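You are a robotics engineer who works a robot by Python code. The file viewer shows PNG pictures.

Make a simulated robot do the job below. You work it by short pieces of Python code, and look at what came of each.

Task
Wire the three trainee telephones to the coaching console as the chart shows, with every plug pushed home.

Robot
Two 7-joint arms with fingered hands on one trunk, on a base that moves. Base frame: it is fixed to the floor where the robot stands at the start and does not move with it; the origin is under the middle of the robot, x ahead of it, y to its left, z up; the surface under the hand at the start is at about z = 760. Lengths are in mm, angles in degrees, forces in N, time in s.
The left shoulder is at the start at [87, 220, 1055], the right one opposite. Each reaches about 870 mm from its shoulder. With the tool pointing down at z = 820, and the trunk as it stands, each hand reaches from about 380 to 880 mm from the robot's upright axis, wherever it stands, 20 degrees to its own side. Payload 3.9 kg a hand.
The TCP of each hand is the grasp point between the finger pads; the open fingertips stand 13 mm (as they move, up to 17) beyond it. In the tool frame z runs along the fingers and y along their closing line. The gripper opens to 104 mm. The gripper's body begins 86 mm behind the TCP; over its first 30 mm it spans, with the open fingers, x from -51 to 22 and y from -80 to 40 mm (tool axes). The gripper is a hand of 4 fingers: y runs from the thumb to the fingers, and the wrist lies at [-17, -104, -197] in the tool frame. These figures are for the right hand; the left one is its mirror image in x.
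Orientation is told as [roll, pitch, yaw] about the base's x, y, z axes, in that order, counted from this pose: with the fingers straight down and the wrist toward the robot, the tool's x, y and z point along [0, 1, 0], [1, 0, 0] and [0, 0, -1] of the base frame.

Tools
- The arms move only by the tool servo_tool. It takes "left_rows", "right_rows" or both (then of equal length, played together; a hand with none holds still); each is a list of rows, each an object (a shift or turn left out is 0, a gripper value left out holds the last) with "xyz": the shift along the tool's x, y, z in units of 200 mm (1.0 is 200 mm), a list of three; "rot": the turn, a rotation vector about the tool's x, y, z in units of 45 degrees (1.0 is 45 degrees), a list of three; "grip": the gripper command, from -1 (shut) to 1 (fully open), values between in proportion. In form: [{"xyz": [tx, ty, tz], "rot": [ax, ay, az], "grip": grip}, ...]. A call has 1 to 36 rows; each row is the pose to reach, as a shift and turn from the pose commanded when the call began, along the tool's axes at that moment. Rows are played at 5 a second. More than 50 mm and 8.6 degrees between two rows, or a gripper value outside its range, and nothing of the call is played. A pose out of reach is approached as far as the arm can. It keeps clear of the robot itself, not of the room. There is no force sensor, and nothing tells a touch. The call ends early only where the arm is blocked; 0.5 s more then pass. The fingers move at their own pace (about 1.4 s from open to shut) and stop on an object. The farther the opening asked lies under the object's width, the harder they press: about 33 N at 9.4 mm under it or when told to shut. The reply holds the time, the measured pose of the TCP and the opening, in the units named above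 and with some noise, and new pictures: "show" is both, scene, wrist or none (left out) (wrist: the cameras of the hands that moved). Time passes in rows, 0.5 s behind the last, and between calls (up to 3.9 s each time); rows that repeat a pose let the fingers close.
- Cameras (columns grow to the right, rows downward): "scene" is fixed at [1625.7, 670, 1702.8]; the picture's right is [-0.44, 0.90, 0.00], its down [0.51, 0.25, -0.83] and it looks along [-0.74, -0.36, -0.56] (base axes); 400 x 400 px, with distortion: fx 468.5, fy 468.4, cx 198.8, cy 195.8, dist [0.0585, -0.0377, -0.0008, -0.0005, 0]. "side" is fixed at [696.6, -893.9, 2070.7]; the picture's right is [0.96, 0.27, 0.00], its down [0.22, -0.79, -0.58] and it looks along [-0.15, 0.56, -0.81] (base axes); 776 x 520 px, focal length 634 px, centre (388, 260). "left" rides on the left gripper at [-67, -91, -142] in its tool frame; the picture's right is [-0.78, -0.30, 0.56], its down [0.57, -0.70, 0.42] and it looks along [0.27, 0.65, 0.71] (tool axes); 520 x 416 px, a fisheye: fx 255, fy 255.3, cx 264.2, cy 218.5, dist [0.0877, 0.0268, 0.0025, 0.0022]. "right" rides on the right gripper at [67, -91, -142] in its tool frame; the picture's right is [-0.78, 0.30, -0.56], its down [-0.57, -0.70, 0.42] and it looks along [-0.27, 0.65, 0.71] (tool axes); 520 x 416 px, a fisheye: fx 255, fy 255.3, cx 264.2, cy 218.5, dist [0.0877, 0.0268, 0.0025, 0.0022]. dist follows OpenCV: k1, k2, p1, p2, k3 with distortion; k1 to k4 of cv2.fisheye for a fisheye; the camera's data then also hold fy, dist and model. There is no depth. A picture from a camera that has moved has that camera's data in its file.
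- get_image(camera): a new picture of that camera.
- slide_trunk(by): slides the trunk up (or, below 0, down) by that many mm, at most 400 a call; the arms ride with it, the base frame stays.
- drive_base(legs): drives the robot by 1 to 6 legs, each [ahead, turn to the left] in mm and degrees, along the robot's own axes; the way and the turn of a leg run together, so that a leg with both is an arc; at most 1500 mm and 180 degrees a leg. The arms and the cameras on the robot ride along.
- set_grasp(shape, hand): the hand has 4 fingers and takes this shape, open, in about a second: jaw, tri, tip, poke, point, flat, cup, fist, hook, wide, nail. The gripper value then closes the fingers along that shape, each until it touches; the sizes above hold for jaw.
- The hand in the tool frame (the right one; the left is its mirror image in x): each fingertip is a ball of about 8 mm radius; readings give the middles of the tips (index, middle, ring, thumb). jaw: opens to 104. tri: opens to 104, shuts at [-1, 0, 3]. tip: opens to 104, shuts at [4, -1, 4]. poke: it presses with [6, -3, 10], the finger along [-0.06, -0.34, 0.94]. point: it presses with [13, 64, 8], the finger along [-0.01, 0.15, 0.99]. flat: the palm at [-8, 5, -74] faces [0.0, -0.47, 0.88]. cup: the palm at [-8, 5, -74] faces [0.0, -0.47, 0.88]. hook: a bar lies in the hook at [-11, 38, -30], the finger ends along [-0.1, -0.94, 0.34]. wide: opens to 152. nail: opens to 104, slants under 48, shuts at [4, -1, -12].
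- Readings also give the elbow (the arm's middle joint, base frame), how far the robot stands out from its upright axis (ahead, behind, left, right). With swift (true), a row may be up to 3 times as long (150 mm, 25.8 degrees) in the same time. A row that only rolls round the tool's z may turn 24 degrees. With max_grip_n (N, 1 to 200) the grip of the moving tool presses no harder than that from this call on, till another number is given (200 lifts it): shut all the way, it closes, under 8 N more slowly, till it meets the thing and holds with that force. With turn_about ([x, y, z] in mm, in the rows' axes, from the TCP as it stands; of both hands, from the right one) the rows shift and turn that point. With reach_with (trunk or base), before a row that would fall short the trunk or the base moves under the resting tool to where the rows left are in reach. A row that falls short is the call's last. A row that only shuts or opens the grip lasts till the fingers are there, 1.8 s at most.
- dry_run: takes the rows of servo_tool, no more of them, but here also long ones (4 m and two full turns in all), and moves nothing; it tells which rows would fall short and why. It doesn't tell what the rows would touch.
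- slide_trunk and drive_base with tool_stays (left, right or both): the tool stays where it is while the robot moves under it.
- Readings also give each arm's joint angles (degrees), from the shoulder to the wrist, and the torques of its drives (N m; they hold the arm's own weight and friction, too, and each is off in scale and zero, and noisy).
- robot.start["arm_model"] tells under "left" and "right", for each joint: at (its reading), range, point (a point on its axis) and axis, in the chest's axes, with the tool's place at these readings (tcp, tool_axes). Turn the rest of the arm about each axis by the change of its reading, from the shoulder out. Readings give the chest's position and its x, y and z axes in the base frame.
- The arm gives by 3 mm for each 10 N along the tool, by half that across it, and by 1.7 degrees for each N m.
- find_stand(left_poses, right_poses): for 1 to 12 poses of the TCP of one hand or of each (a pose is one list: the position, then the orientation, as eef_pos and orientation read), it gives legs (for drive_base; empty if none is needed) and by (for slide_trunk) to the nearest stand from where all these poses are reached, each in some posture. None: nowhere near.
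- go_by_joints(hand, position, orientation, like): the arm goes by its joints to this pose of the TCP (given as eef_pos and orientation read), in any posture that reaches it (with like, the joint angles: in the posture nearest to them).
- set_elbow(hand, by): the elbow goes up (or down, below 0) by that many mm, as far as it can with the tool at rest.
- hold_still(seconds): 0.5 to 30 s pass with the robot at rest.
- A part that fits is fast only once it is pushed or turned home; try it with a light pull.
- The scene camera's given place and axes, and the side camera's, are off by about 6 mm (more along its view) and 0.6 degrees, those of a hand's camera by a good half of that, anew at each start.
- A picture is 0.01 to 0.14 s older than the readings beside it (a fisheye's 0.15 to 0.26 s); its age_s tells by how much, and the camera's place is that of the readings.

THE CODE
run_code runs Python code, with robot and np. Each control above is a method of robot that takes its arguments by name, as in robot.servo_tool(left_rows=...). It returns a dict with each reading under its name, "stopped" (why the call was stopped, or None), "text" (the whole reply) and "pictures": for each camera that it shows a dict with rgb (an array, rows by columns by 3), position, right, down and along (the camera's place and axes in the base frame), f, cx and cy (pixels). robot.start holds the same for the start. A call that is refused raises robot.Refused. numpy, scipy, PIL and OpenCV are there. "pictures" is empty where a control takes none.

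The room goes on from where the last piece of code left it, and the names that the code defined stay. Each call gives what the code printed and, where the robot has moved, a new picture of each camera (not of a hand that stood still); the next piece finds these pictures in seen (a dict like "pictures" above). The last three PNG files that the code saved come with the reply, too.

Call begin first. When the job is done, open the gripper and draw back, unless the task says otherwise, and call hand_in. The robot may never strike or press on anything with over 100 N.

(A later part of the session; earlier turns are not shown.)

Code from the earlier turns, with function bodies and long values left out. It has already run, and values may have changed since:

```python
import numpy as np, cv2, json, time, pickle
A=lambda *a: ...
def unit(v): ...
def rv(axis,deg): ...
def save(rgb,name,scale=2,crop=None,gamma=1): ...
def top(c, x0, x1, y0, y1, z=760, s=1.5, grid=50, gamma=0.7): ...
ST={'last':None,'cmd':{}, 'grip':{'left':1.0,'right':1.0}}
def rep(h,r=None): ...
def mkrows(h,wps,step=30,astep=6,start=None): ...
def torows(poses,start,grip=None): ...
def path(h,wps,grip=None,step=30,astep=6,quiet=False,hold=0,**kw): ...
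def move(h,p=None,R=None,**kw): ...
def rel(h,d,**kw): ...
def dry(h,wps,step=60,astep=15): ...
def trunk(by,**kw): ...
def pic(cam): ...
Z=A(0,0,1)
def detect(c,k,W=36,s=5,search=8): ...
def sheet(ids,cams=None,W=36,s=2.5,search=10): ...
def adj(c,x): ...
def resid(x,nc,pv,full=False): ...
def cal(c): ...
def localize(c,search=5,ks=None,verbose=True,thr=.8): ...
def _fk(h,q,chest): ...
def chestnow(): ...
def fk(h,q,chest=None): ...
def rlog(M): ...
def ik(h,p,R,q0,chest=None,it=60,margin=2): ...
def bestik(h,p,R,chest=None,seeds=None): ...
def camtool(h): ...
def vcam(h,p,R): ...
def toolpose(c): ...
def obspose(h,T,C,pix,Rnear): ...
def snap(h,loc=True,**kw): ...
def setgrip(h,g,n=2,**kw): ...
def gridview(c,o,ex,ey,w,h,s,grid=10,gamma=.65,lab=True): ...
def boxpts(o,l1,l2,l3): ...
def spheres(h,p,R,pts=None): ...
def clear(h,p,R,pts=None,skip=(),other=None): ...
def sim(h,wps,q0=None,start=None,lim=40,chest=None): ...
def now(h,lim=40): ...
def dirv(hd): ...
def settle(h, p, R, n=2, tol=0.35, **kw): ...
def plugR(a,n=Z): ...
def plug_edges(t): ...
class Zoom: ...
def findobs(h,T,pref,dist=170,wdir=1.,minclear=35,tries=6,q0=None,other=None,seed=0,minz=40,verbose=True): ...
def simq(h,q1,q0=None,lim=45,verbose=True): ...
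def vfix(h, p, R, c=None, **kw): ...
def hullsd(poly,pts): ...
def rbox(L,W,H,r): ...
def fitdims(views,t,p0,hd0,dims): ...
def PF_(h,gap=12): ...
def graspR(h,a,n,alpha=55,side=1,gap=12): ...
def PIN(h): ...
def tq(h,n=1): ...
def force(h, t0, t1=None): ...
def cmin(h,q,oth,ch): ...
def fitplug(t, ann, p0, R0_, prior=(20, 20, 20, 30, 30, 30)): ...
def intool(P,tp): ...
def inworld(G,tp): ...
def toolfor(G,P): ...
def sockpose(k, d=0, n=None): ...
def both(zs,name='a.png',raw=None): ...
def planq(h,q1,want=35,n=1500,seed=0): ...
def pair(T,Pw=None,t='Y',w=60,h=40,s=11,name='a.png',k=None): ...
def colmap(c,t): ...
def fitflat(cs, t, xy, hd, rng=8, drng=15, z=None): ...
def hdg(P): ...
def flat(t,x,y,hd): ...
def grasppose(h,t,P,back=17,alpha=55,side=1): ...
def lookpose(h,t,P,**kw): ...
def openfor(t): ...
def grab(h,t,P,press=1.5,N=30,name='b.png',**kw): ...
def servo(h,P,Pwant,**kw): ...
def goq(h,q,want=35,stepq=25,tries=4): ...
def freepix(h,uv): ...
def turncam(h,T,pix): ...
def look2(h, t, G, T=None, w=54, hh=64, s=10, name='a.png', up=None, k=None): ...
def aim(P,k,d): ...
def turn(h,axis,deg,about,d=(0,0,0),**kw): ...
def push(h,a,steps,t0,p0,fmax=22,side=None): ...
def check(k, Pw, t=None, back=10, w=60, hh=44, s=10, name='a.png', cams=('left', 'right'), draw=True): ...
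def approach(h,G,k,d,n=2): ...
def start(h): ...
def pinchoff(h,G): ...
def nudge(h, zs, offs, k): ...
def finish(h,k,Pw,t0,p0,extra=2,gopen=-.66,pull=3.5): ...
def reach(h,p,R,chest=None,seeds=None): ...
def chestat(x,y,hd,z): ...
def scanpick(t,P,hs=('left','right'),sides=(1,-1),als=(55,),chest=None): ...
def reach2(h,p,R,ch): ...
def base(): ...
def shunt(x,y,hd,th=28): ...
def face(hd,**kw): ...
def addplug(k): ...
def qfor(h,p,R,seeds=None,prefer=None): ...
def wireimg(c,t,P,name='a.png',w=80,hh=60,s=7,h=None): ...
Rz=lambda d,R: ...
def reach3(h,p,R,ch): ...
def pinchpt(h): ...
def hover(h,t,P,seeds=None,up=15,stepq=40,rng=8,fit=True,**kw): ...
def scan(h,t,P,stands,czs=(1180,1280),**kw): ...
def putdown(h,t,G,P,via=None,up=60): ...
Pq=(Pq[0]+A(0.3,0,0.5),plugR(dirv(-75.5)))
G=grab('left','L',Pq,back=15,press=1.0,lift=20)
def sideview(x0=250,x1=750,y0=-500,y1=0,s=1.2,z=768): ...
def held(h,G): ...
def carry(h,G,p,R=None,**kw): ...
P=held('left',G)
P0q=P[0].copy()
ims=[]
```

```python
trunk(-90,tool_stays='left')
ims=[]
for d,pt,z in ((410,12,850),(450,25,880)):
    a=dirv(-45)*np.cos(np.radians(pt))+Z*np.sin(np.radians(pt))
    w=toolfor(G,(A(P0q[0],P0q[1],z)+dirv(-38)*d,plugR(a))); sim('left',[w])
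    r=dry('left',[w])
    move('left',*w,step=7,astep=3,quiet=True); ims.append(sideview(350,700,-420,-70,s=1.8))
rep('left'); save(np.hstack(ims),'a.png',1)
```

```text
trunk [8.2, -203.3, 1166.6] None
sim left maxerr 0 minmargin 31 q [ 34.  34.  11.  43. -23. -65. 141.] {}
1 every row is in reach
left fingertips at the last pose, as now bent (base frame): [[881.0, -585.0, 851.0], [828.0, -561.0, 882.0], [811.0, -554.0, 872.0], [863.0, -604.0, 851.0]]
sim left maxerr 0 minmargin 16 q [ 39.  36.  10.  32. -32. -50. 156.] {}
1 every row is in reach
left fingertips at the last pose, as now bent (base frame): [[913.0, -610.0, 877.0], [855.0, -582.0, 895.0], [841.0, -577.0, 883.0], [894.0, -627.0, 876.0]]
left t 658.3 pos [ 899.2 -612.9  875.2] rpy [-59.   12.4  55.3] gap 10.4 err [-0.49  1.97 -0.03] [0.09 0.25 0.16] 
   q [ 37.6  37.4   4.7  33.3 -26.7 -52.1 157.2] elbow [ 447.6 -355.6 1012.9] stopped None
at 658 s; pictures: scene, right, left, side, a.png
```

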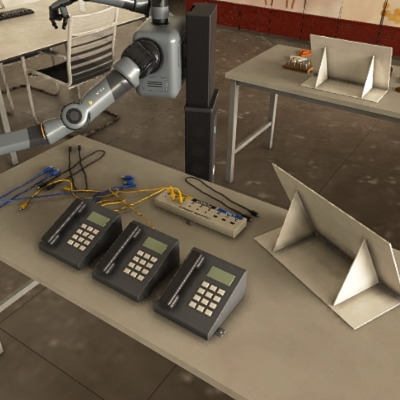

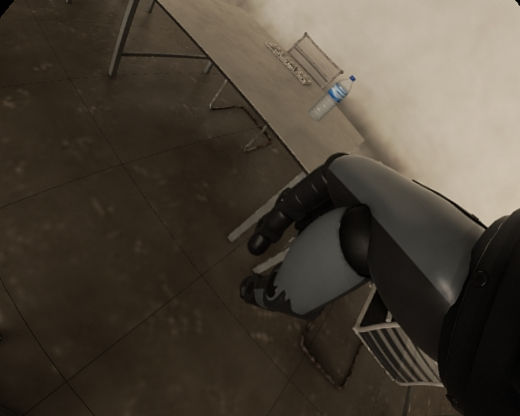

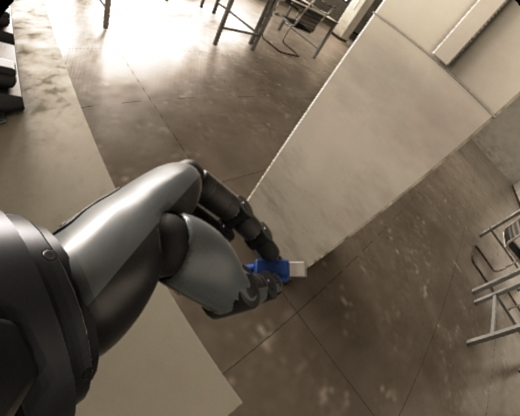

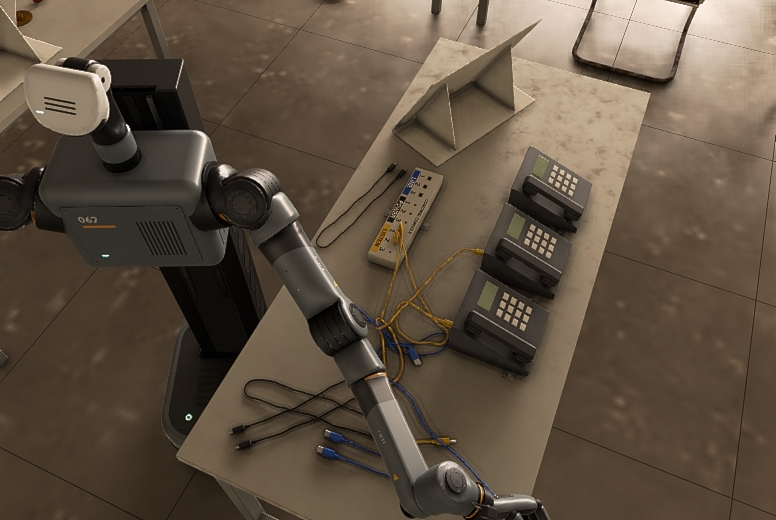

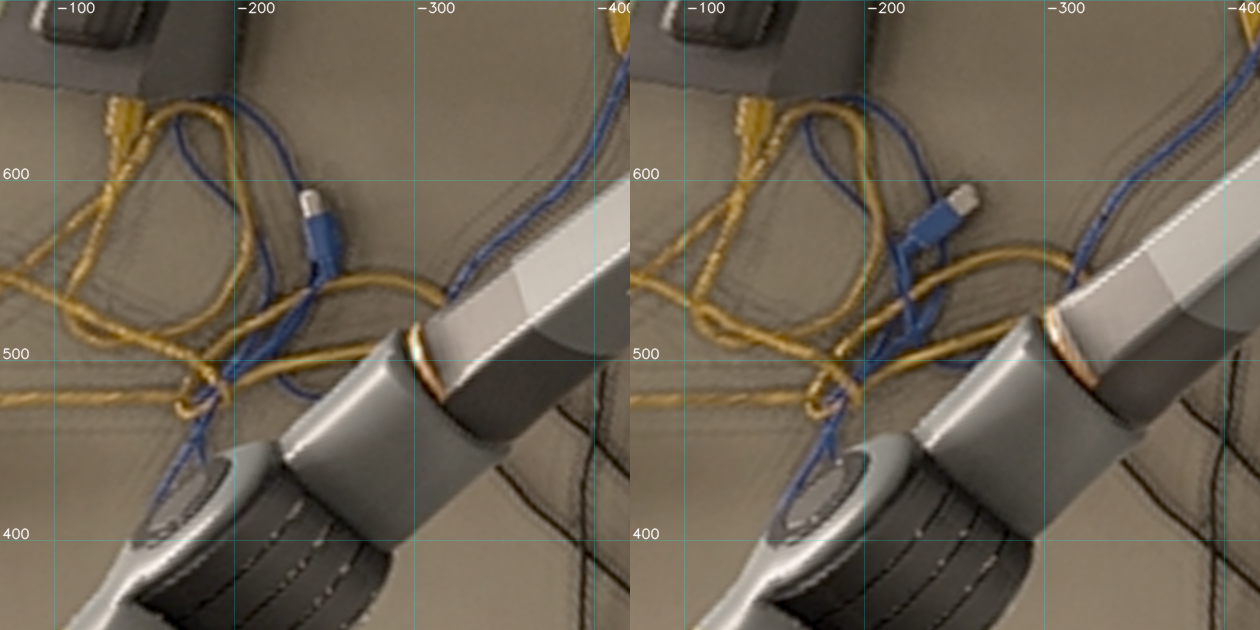

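```python
T=A(510,-265,770)
q=findobs('right',T,(-.6,-.5,.6),dist=230,minclear=40,wdir=.5)
goq('right',q,stepq=35)
c=snap('right'); z=Zoom(c,T,w=260,h=200,s=5,up=(1,0,0.3)); save(z.im,'a.png',1)
```

```text
obs right cost 0.7 q [ 31.  -5. -71. 100.  70. -84. 147.] cam [ 354. -414.  933.] d 270 dir [-0.58 -0.55  0.6 ] pix [ 74. 165.] {'table': (45, 'hand2')}
goq vias 1 clear 29
right t 663.9 pos [ 336.7 -255.3  848.4] rpy [-69.   71.8 173.2] gap 15.2 err [ 0.99  0.04 -0.26] [ 0.09 -0.06 -0.07] 
   q [ 37.6  -1.9 -73.8 100.8  75.6 -77.1 148.8] elbow [ -77.1 -491.7  940. ] stopped None
right clear {}
loc right ['BL', 'BP', 'CL', 'CP'] shift [0.44 0.38 1.49] [ 0.02 -0.06 -0.09] rms 0.03
at 664 s; pictures: scene, right, side, a.png
```

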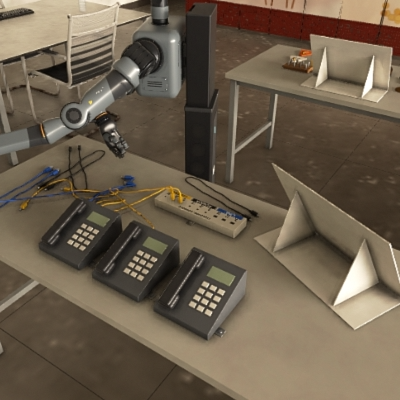

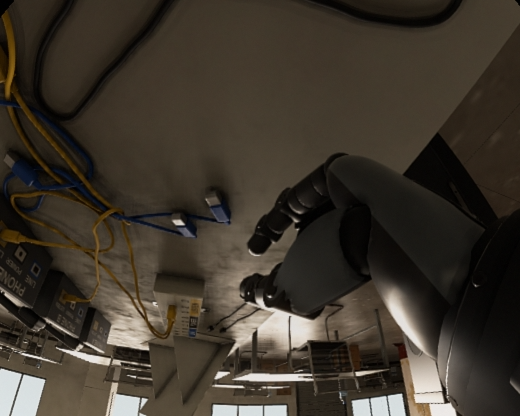

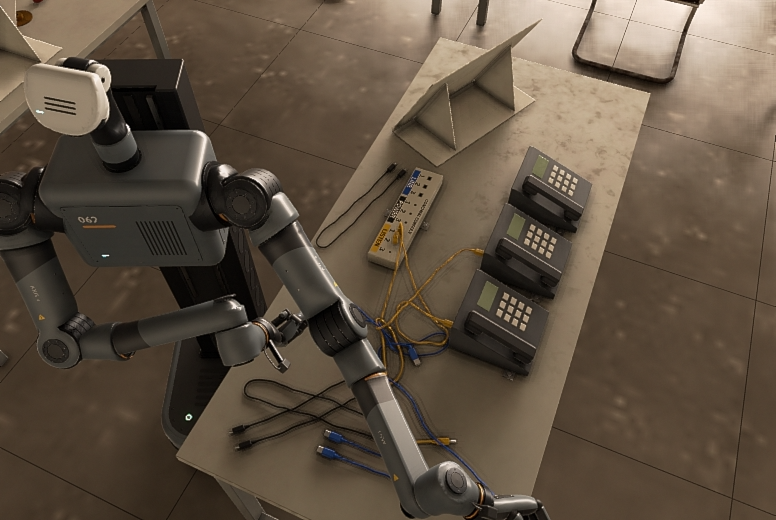

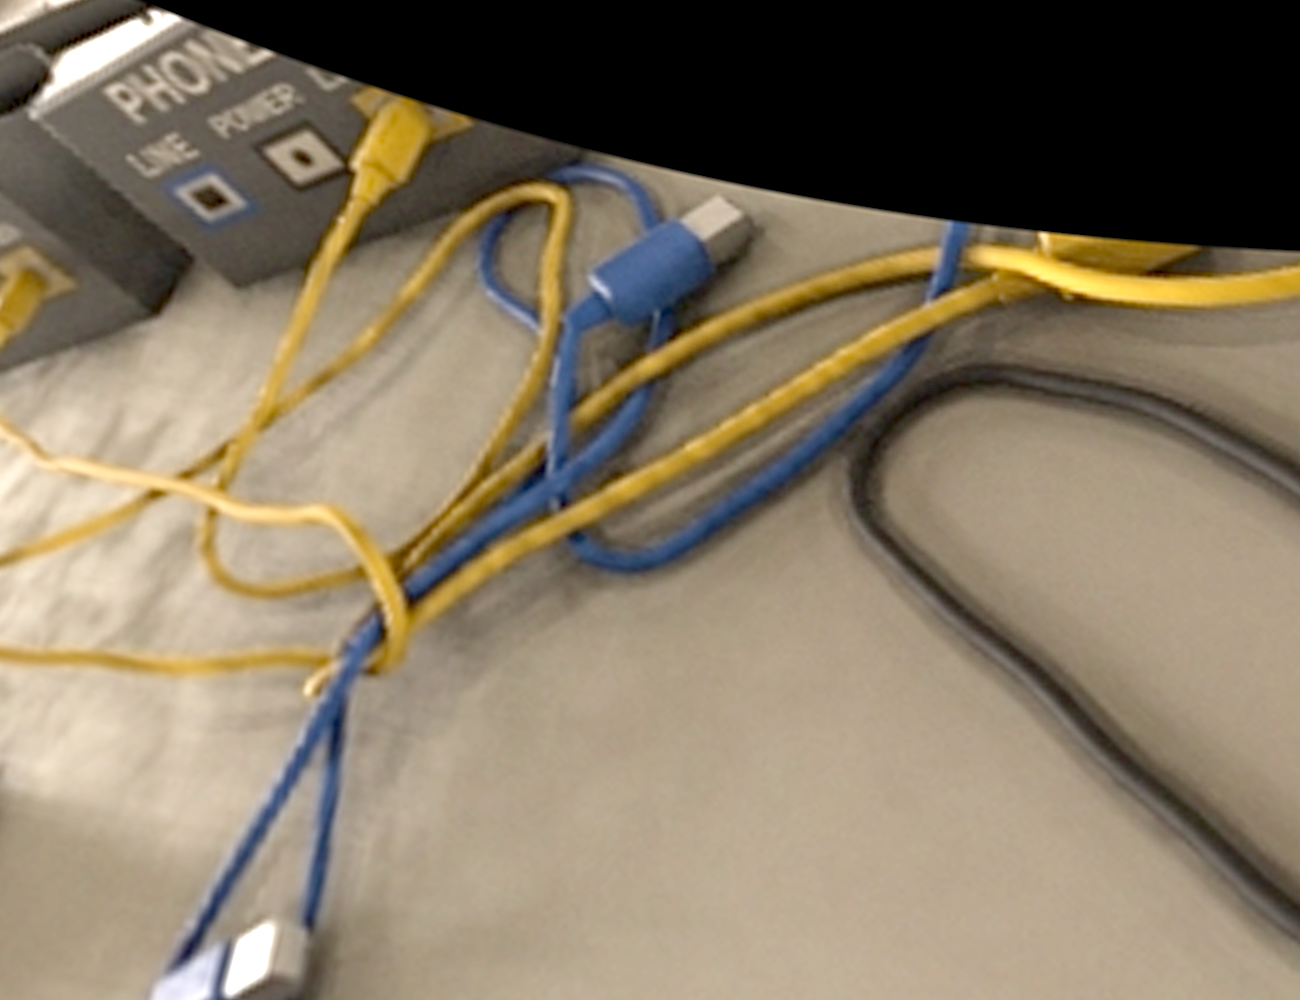

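```python
move('right',None,rv(Z,-20)@ST['cmd']['right'][1],astep=4,quiet=True)
now('right',45)
T=A(530,-265,775); ims=[]
for z,pt in ((960,30),(1030,35),(1090,40)):
    a=dirv(-45)*np.cos(np.radians(pt))+Z*np.sin(np.radians(pt))
    w=toolfor(G,(A(P0q[0],P0q[1],z)+dirv(-38)*450,plugR(a))); sim('left',[w])
    move('left',*w,step=10,astep=3,quiet=True); c=pic('right'); c=snap('right',verbose=False); ims.append(Zoom(c,T,w=220,h=200,s=3,up=(1,0,.3)).im)
rep('left'); save(np.hstack(ims),'a.png',1)
```

```text
right clear {'table': (44, 'hand2')}
sim left maxerr 0 minmargin 19 q [ 36.  35.  17.  47. -33. -56. 149.] {}
sim left maxerr 0 minmargin 23 q [ 37.  36.  19.  54. -33. -59. 146.] {}
sim left maxerr 0 minmargin 25 q [ 39.  37.  20.  58. -34. -59. 145.] {}
left t 673.5 pos [ 900.9 -616.5 1080.4] rpy [-74.4  14.6  51.5] gap 10.3 err [-0.14 -0.28  0.17] [ 0.    0.15 -0.05] 
   q [ 35.8  42.   11.8  59.3 -25.9 -62.2 150.2] elbow [ 466.3 -334.5 1022. ] stopped None
at 674 s; pictures: scene, right, left, side, a.png
```

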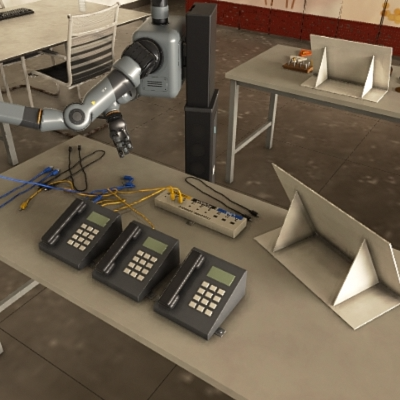

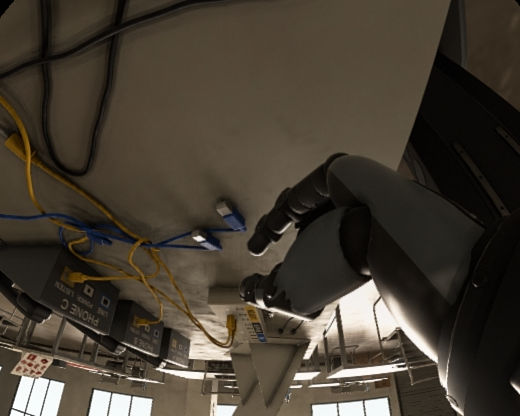

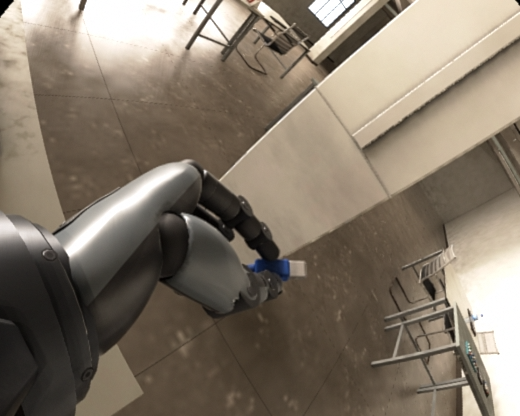

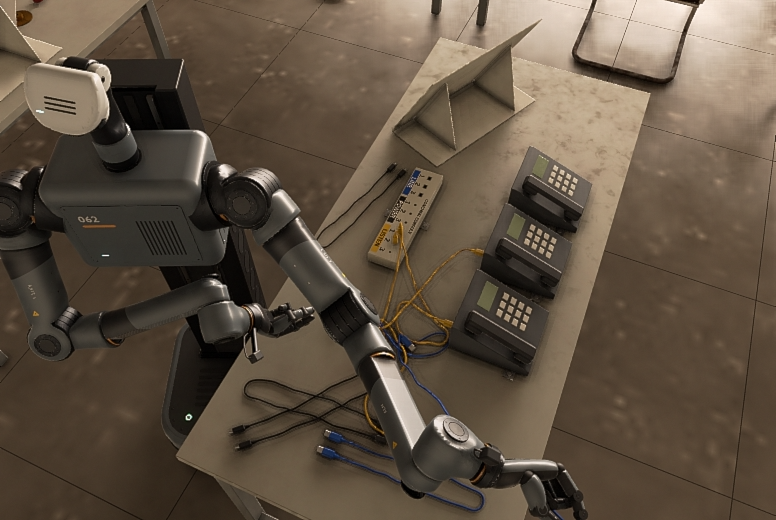

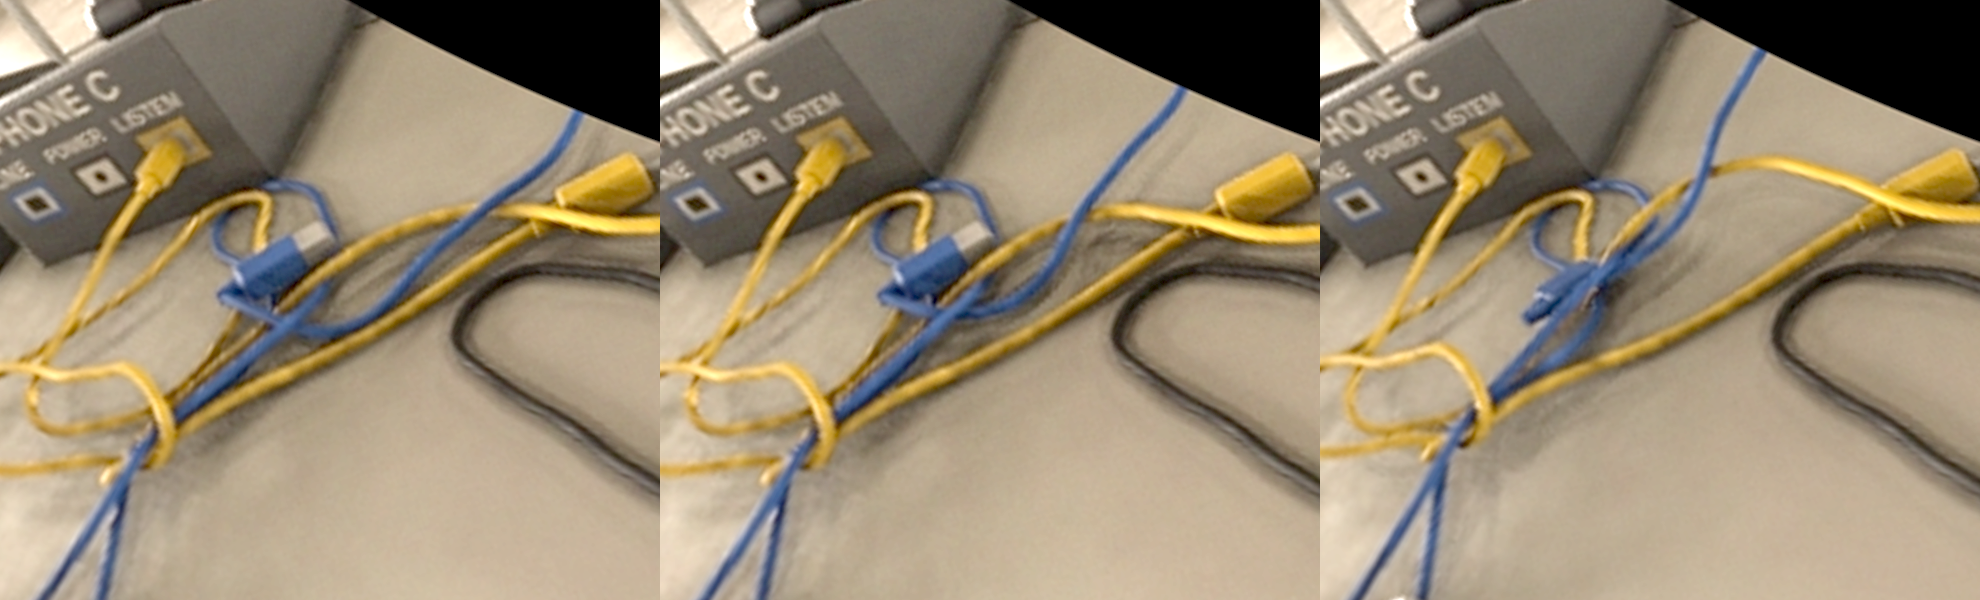

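```python
ims=[]
for z in (1125,1160,1195):
    a=dirv(-45)*np.cos(np.radians(42))+Z*np.sin(np.radians(42))
    w=toolfor(G,(A(P0q[0],P0q[1],z)+dirv(-38)*450,plugR(a)))
    move('left',*w,step=8,astep=3,quiet=True); c=pic('right'); c=snap('right',verbose=False); ims.append(Zoom(c,T+A(10,0,15),w=220,h=200,s=3,up=(1,0,.3)).im)
rep('left'); save(np.hstack(ims),'a.png',1)
```

```text
left t 679.4 pos [ 900.3 -616.4 1183.5] rpy [-76.3  15.   51.2] gap 8.7 err [-0.99  0.07 -1.11] [-0.04  0.38  0.13] 
   q [ 45.1  46.8  11.2  59.8 -22.1 -68.  142.7] elbow [ 482.6 -355.2 1063. ] stopped None
at 679 s; pictures: scene, left, side, a.png
```

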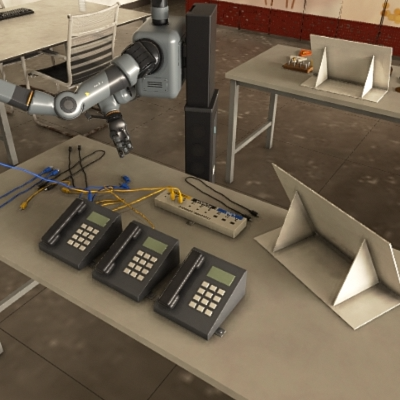

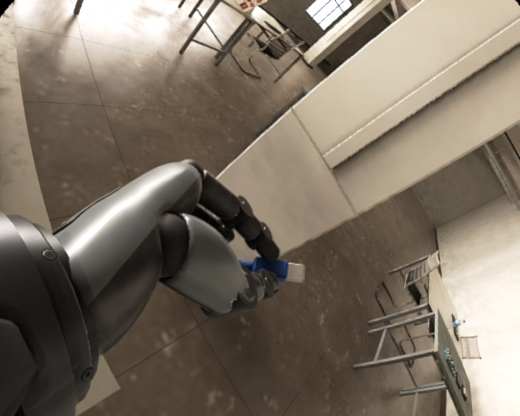

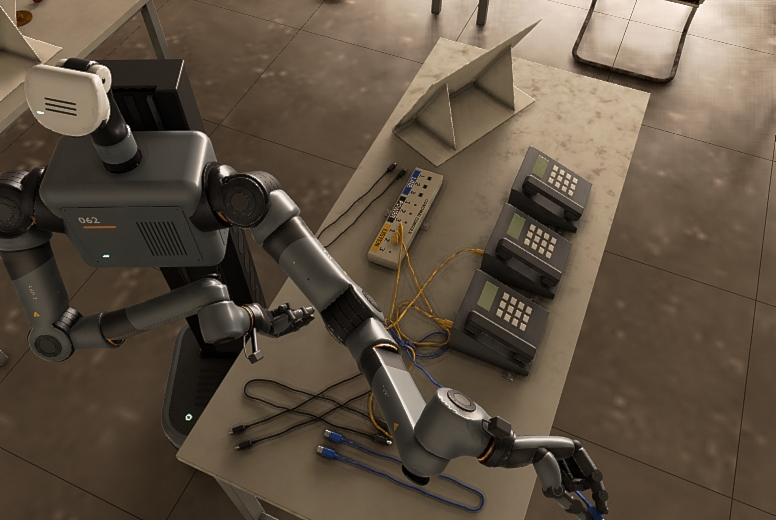

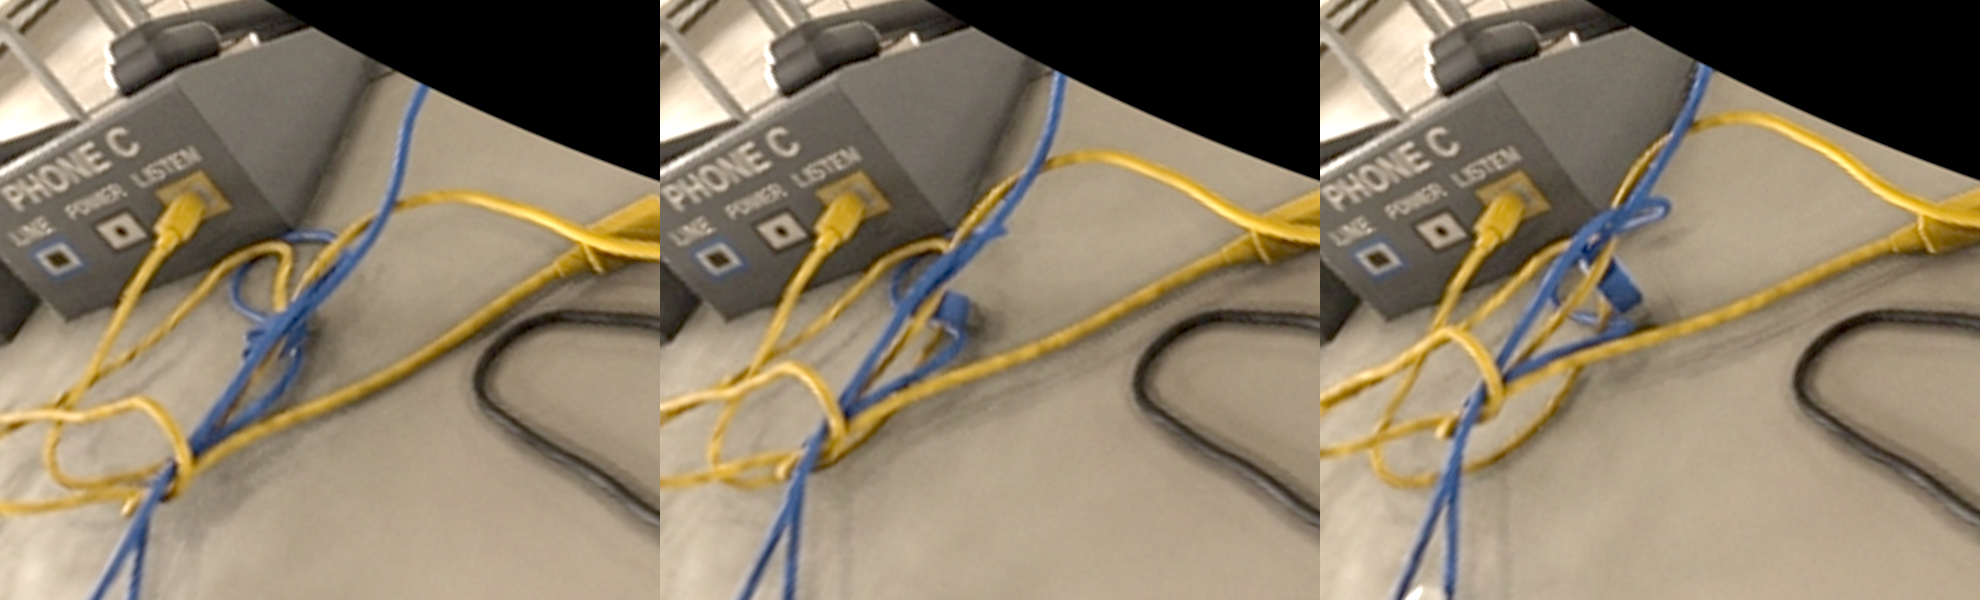

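```python
c1=c
t0=tq('left',2)
rel('left',unit(A(560,-250,820)-A(900,-616,1183))*22,step=6,quiet=True,hold=1); print('dF',force('left',t0), ST['last']['left_finger_gap'])
c=snap('right',verbose=False)
both([Zoom(cc,A(550,-235,815),w=130,h=130,s=7,up=Z) for cc in (c1,c)],'a.png')
cl=pic('left'); P=held('left',G); wireimg(cl,'L',inworld(G,toolpose(cl)),'b.png',w=64,hh=48,s=8)
```

```text
dF [-2.23 -0.11 -0.17] 8.8
at 683 s; pictures: scene, left, side, a.png, b.png
```

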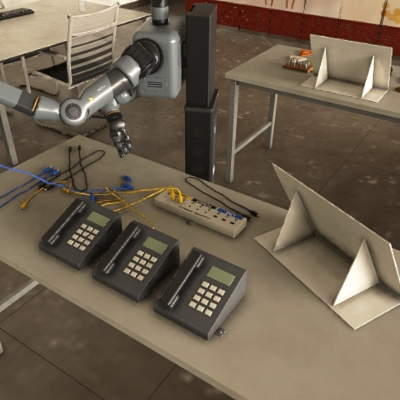

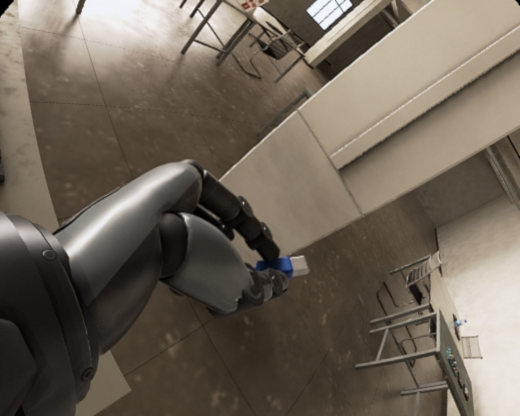

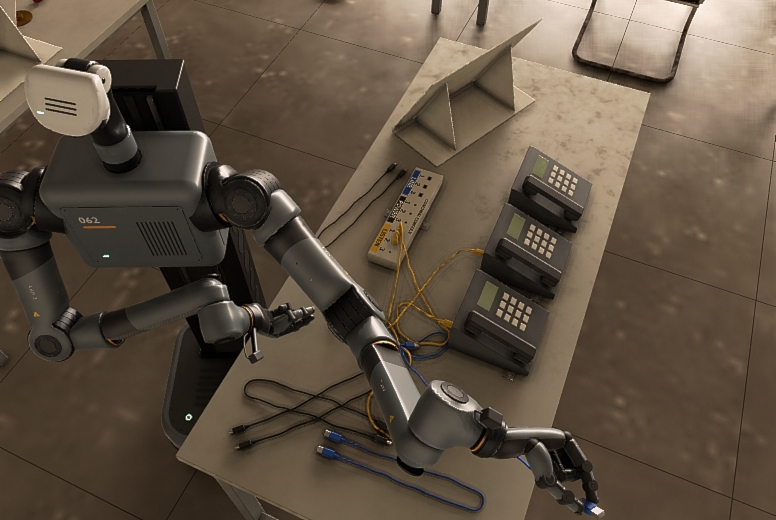

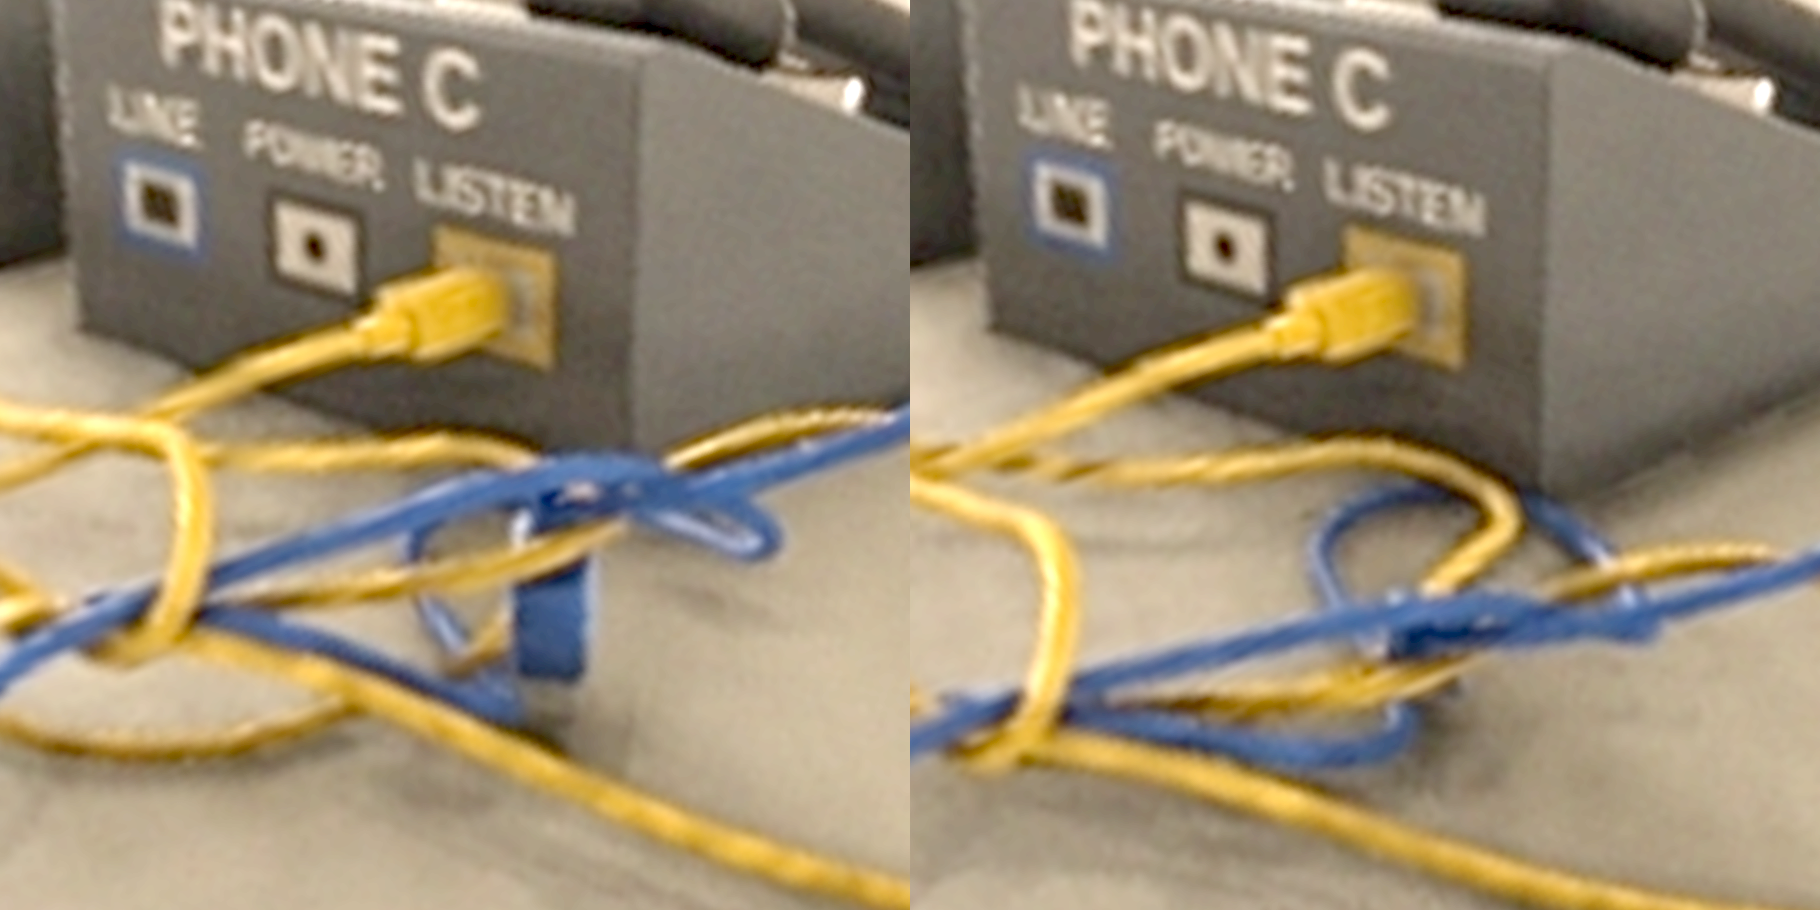

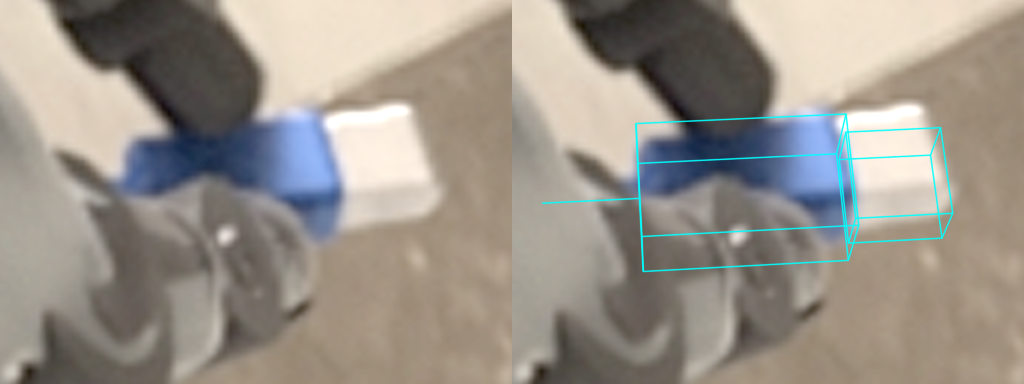

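```python
def pR(hd,pt=0): return plugR(dirv(hd)*np.cos(np.radians(pt))+Z*np.sin(np.radians(pt)))
wps=[toolfor(G,(A(880,-420,1130),pR(-40,35))),toolfor(G,(A(880,-340,1000),pR(-40,20))),toolfor(G,(A(860,-400,900),pR(-55,5)))]
sim('left',wps); dry('left',wps)
path('left',wps,step=14,astep=4)
```

```text
sim left maxerr 0 minmargin 35 q [ 11.  23.  45.  90. -16. -76.  93.] {'other': (3, 'fore/hand5')}
9 every row is in reach
left fingertips at the last pose, as now bent (base frame): [[861.0, -382.0, 902.0], [815.0, -352.0, 940.0], [799.0, -341.0, 934.0], [842.0, -398.0, 904.0]]
left t 690.1 pos [ 846.9 -383.6  903.1] rpy [-39.4   8.1  48.9] gap 10.3 err [-0.42  0.44  0.77] [ 0.04 -0.07  0.25] 
   q [ -2.   35.5  32.6  92.3  -2.3 -77.9 109.7] elbow [ 419.9 -167.7  940.1] stopped None
at 690 s; pictures: scene, left, side
```

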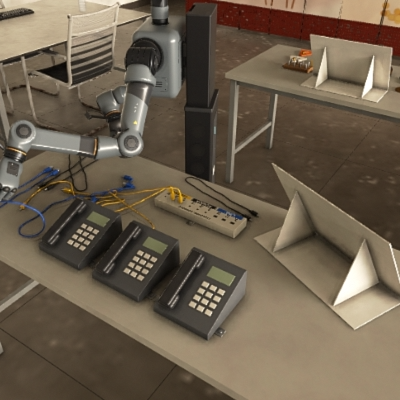

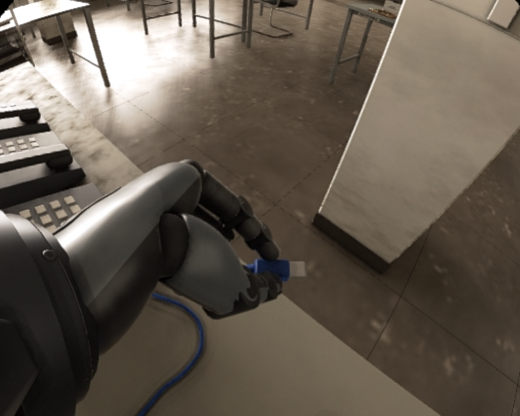

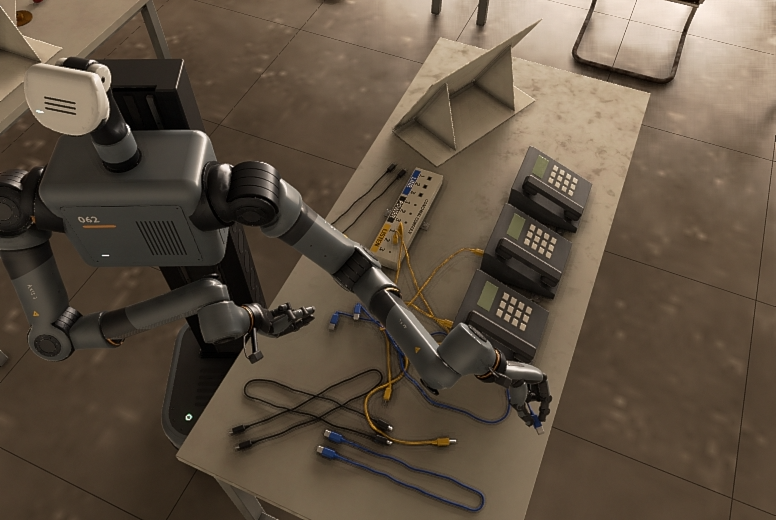

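```python
def simw(h,wps,q0=None,start=None):
    q=A(q0 if q0 is not None else ST['last'][h+'_joint angles']); worst={}; me=0; mm=999
    for p,R in mkrows(h,wps,30,8,start):
        q,e,m,pts=ik(h,p,R,q,None,it=16); me=max(me,e); mm=min(mm,m)
        for k,v in clear(h,p,R,pts).items():
            if k not in worst or v[0]<worst[k][0]: worst[k]=v
    return q,me,mm,worst
def go(h,wps,minc=15,skip=(),step=14,astep=4,**kw):
    q,me,mm,worst=simw(h,wps); near={k:v for k,v in worst.items() if v[0]<35}
    print('sim',h,'err %.0f margin %.0f'%(me,mm),np.round(q),near)
    bad={k:v for k,v in worst.items() if v[0]<(minc if k!='table' else 5) and not any(k.startswith(s) for s in skip)}
    r=robot.dry_run(**{h+'_rows':torows(mkrows(h,wps,80,20)[:36],ST['cmd'][h])})
    if bad or 'every row is in reach' not in r['text']: print(r['text'][:600]); raise RuntimeError('not played %s'%bad)
    return path(h,wps,step=step,astep=astep,**kw)
c=snap('right'); z=Zoom(c,A(520,-255,770),w=260,h=180,s=5,up=(1,0,0.3)); save(z.im,'a.png',1)
save(sideview(400,950,-620,-120,s=2,z=764),'b.png',1)
```

```text
loc right ['BL', 'BP', 'CL', 'CP'] shift [ 0.26 -0.66  0.25] [-0.09 -0.06  0.01] rms 0.05
at 691 s; pictures: scene, side, a.png, b.png
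```

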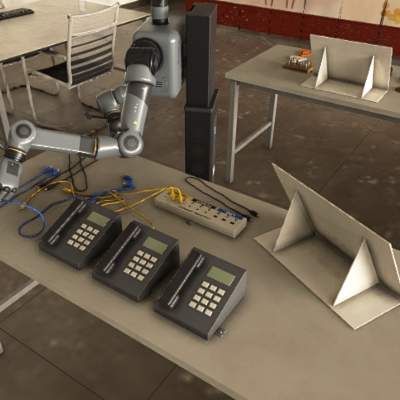

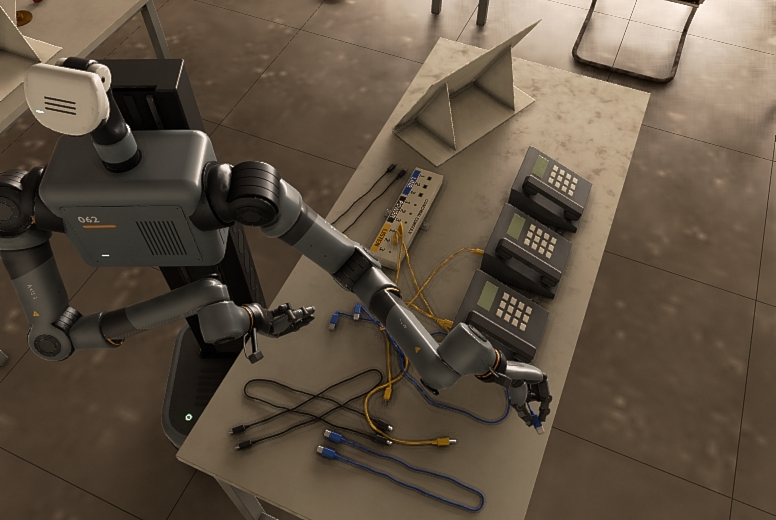

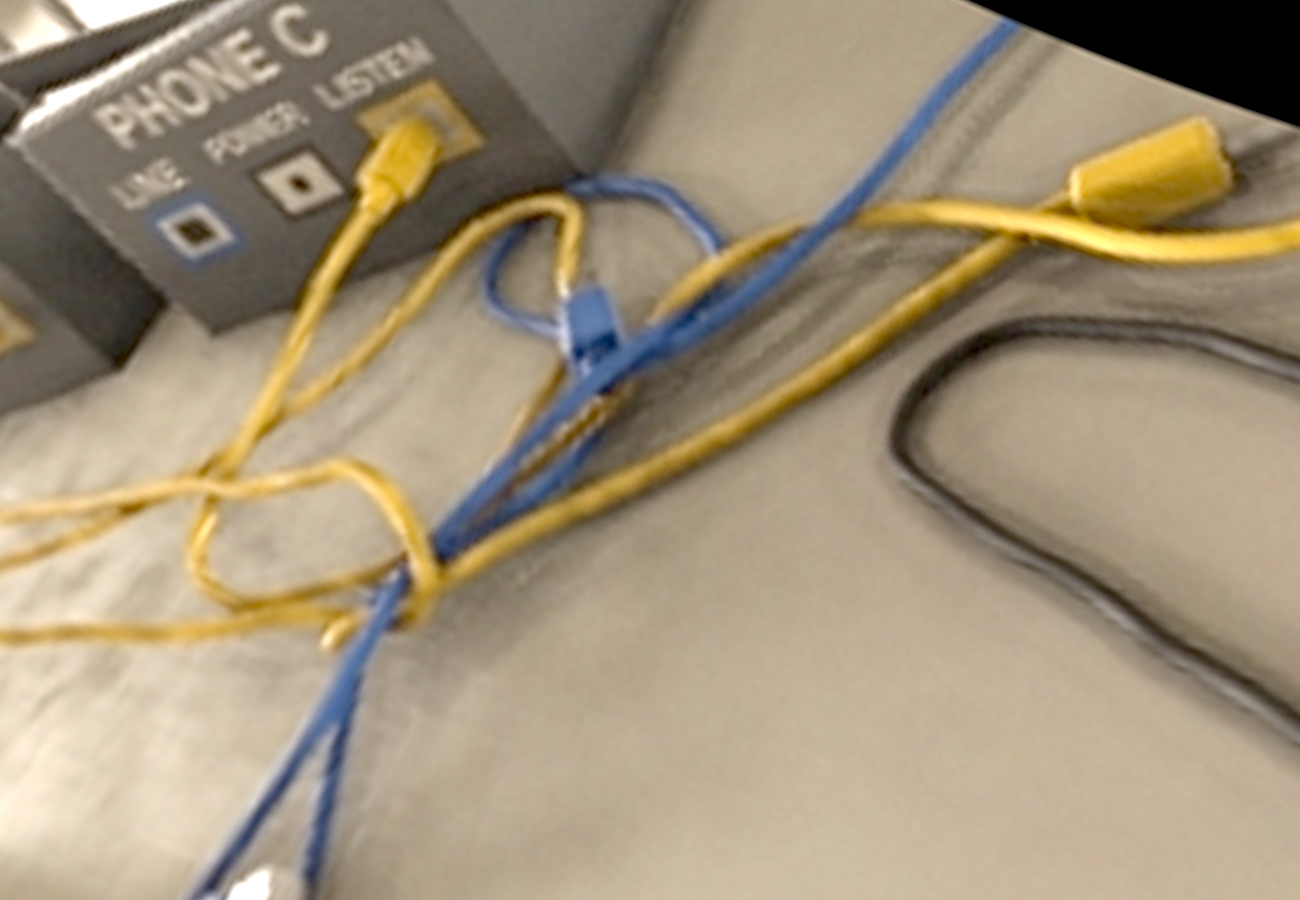

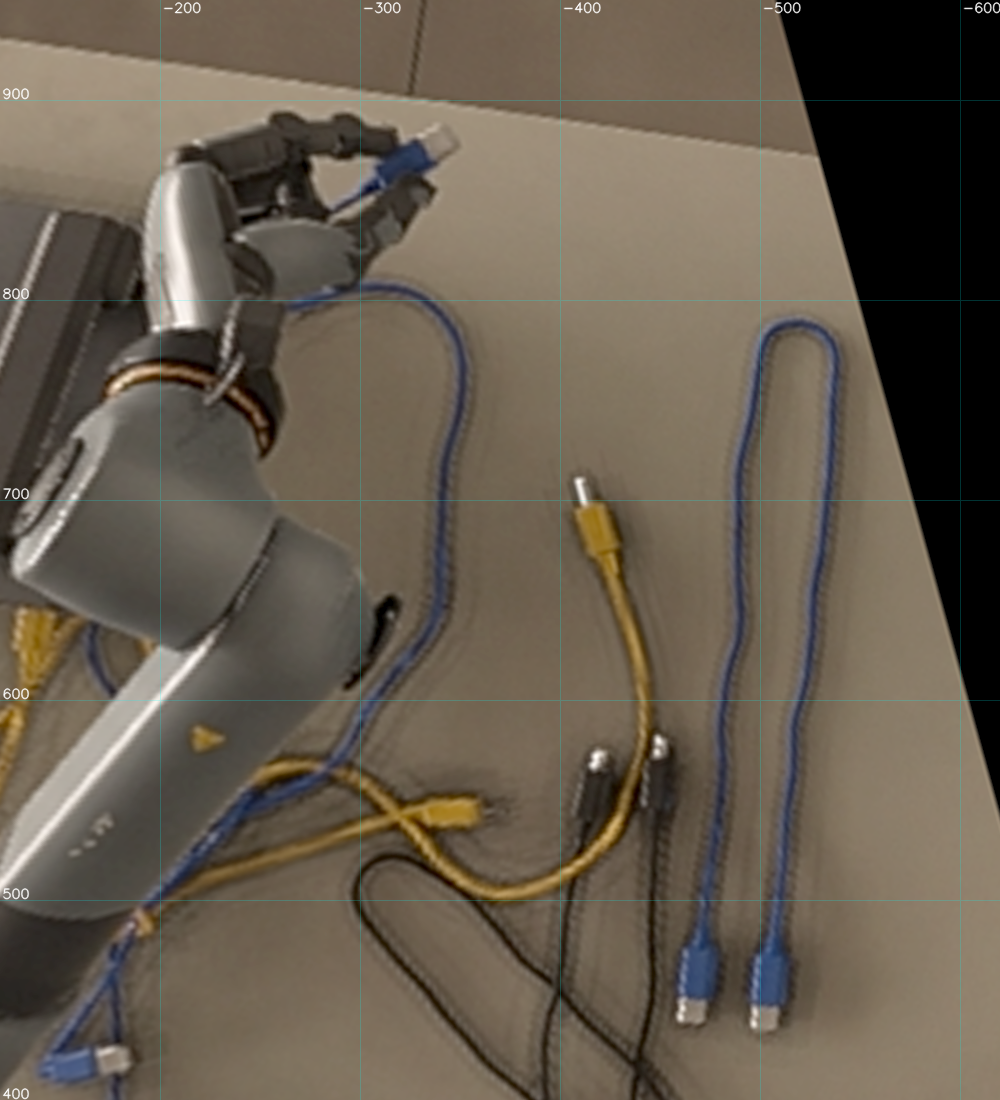

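```python
Pd=flat('L',805,-465,-80); Pd=(Pd[0]+A(0,0,.5),Pd[1])
pp,Rp=toolfor(G,Pd)
go('left',[(pp+A(15,-20,70),Rp),(pp+A(0,0,10),Rp)],step=10)
vfix('left',pp+A(0,0,1),Rp,step=3); setgrip('left',openfor('L'),n=4)
rel('left',(0,0,30),step=8,quiet=True); rel('left',(0,0,60),quiet=True)
c=snap('left'); wireimg(c,'L',Pd,w=160,hh=120,s=4)
```

```text
sim left err 0 margin 40 [ -7.  33.  23.  87.   6. -57.  96.] {'table': (25, 'hand11')}
left t 694.6 pos [ 799.6 -444.8  784.1] rpy [-34.6   7.1  24.4] gap 9.7 err [-0.7   0.65  1.26] [-0.17  0.07  0.11] 
   q [ -6.2  31.3  23.9  86.7   5.3 -58.   94.2] elbow [ 393.9 -153.4  922.6] stopped None
vfix d [ -0.23   1.28 -10.41] [ 0.02 -0.02 -0.14]
no sockets seen
at 700 s; pictures: scene, left, side, a.png
```

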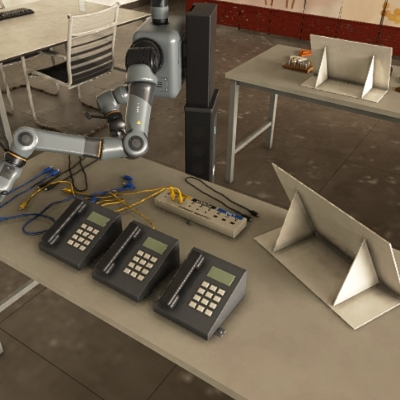

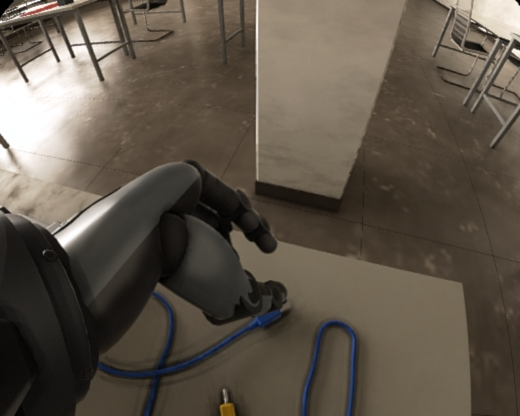

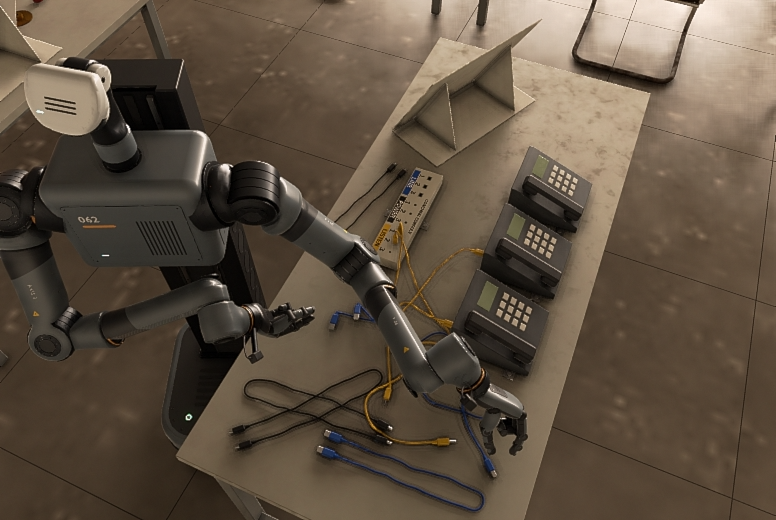

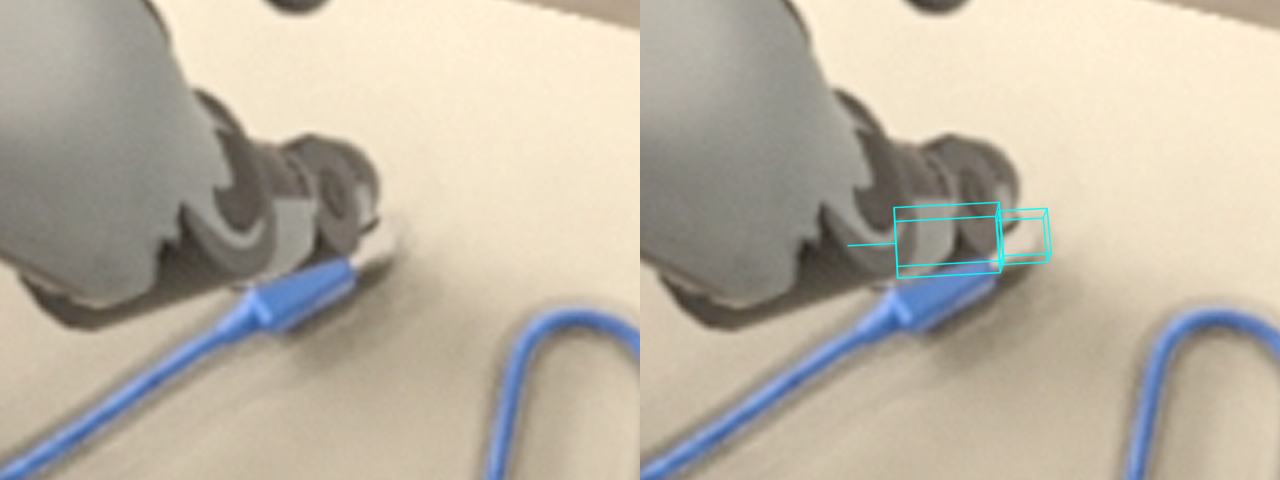

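```python
trunk(90)
T=A(505,-215,775)
rel('left',(-20,-40,40),quiet=True)
q=findobs('right',T,(-.45,-.7,.55),dist=140,minclear=30,minz=30,wdir=.7)
goq('right',q,stepq=35)
c=snap('right'); z=Zoom(c,T,w=150,h=100,s=9,up=Z); save(z.im,'a.png',1); cK1=c
```

```text
trunk [8.3, -204.2, 1255.3] None
obs right cost 2.7 q [ 36.  -7. -90.  90.  56. -61. 146.] cam [ 362. -358.  955.] d 270 dir [-0.53 -0.53  0.67] pix [121. 199.] {'table': (35, 'hand2')}
goq vias 0 clear 15
right t 704.1 pos [ 360.8 -224.2  832.3] rpy [  -9.8   74.8 -129.5] gap 15.2 err [ 0.76  0.6  -1.44] [ 0.26 -0.09  0.32] 
   q [ 36.1  -6.5 -89.7  89.4  57.1 -60.8 145.2] elbow [ -62.8 -464.3 1022.7] stopped None
right clear {}
loc right ['KY3', 'AL', 'AY', 'BL', 'BP', 'CL', 'CP'] shift [1.08 0.95 0.97] [-0.07 -0.03 -0.16] rms 0.06
at 705 s; pictures: scene, right, left, side, a.png
```

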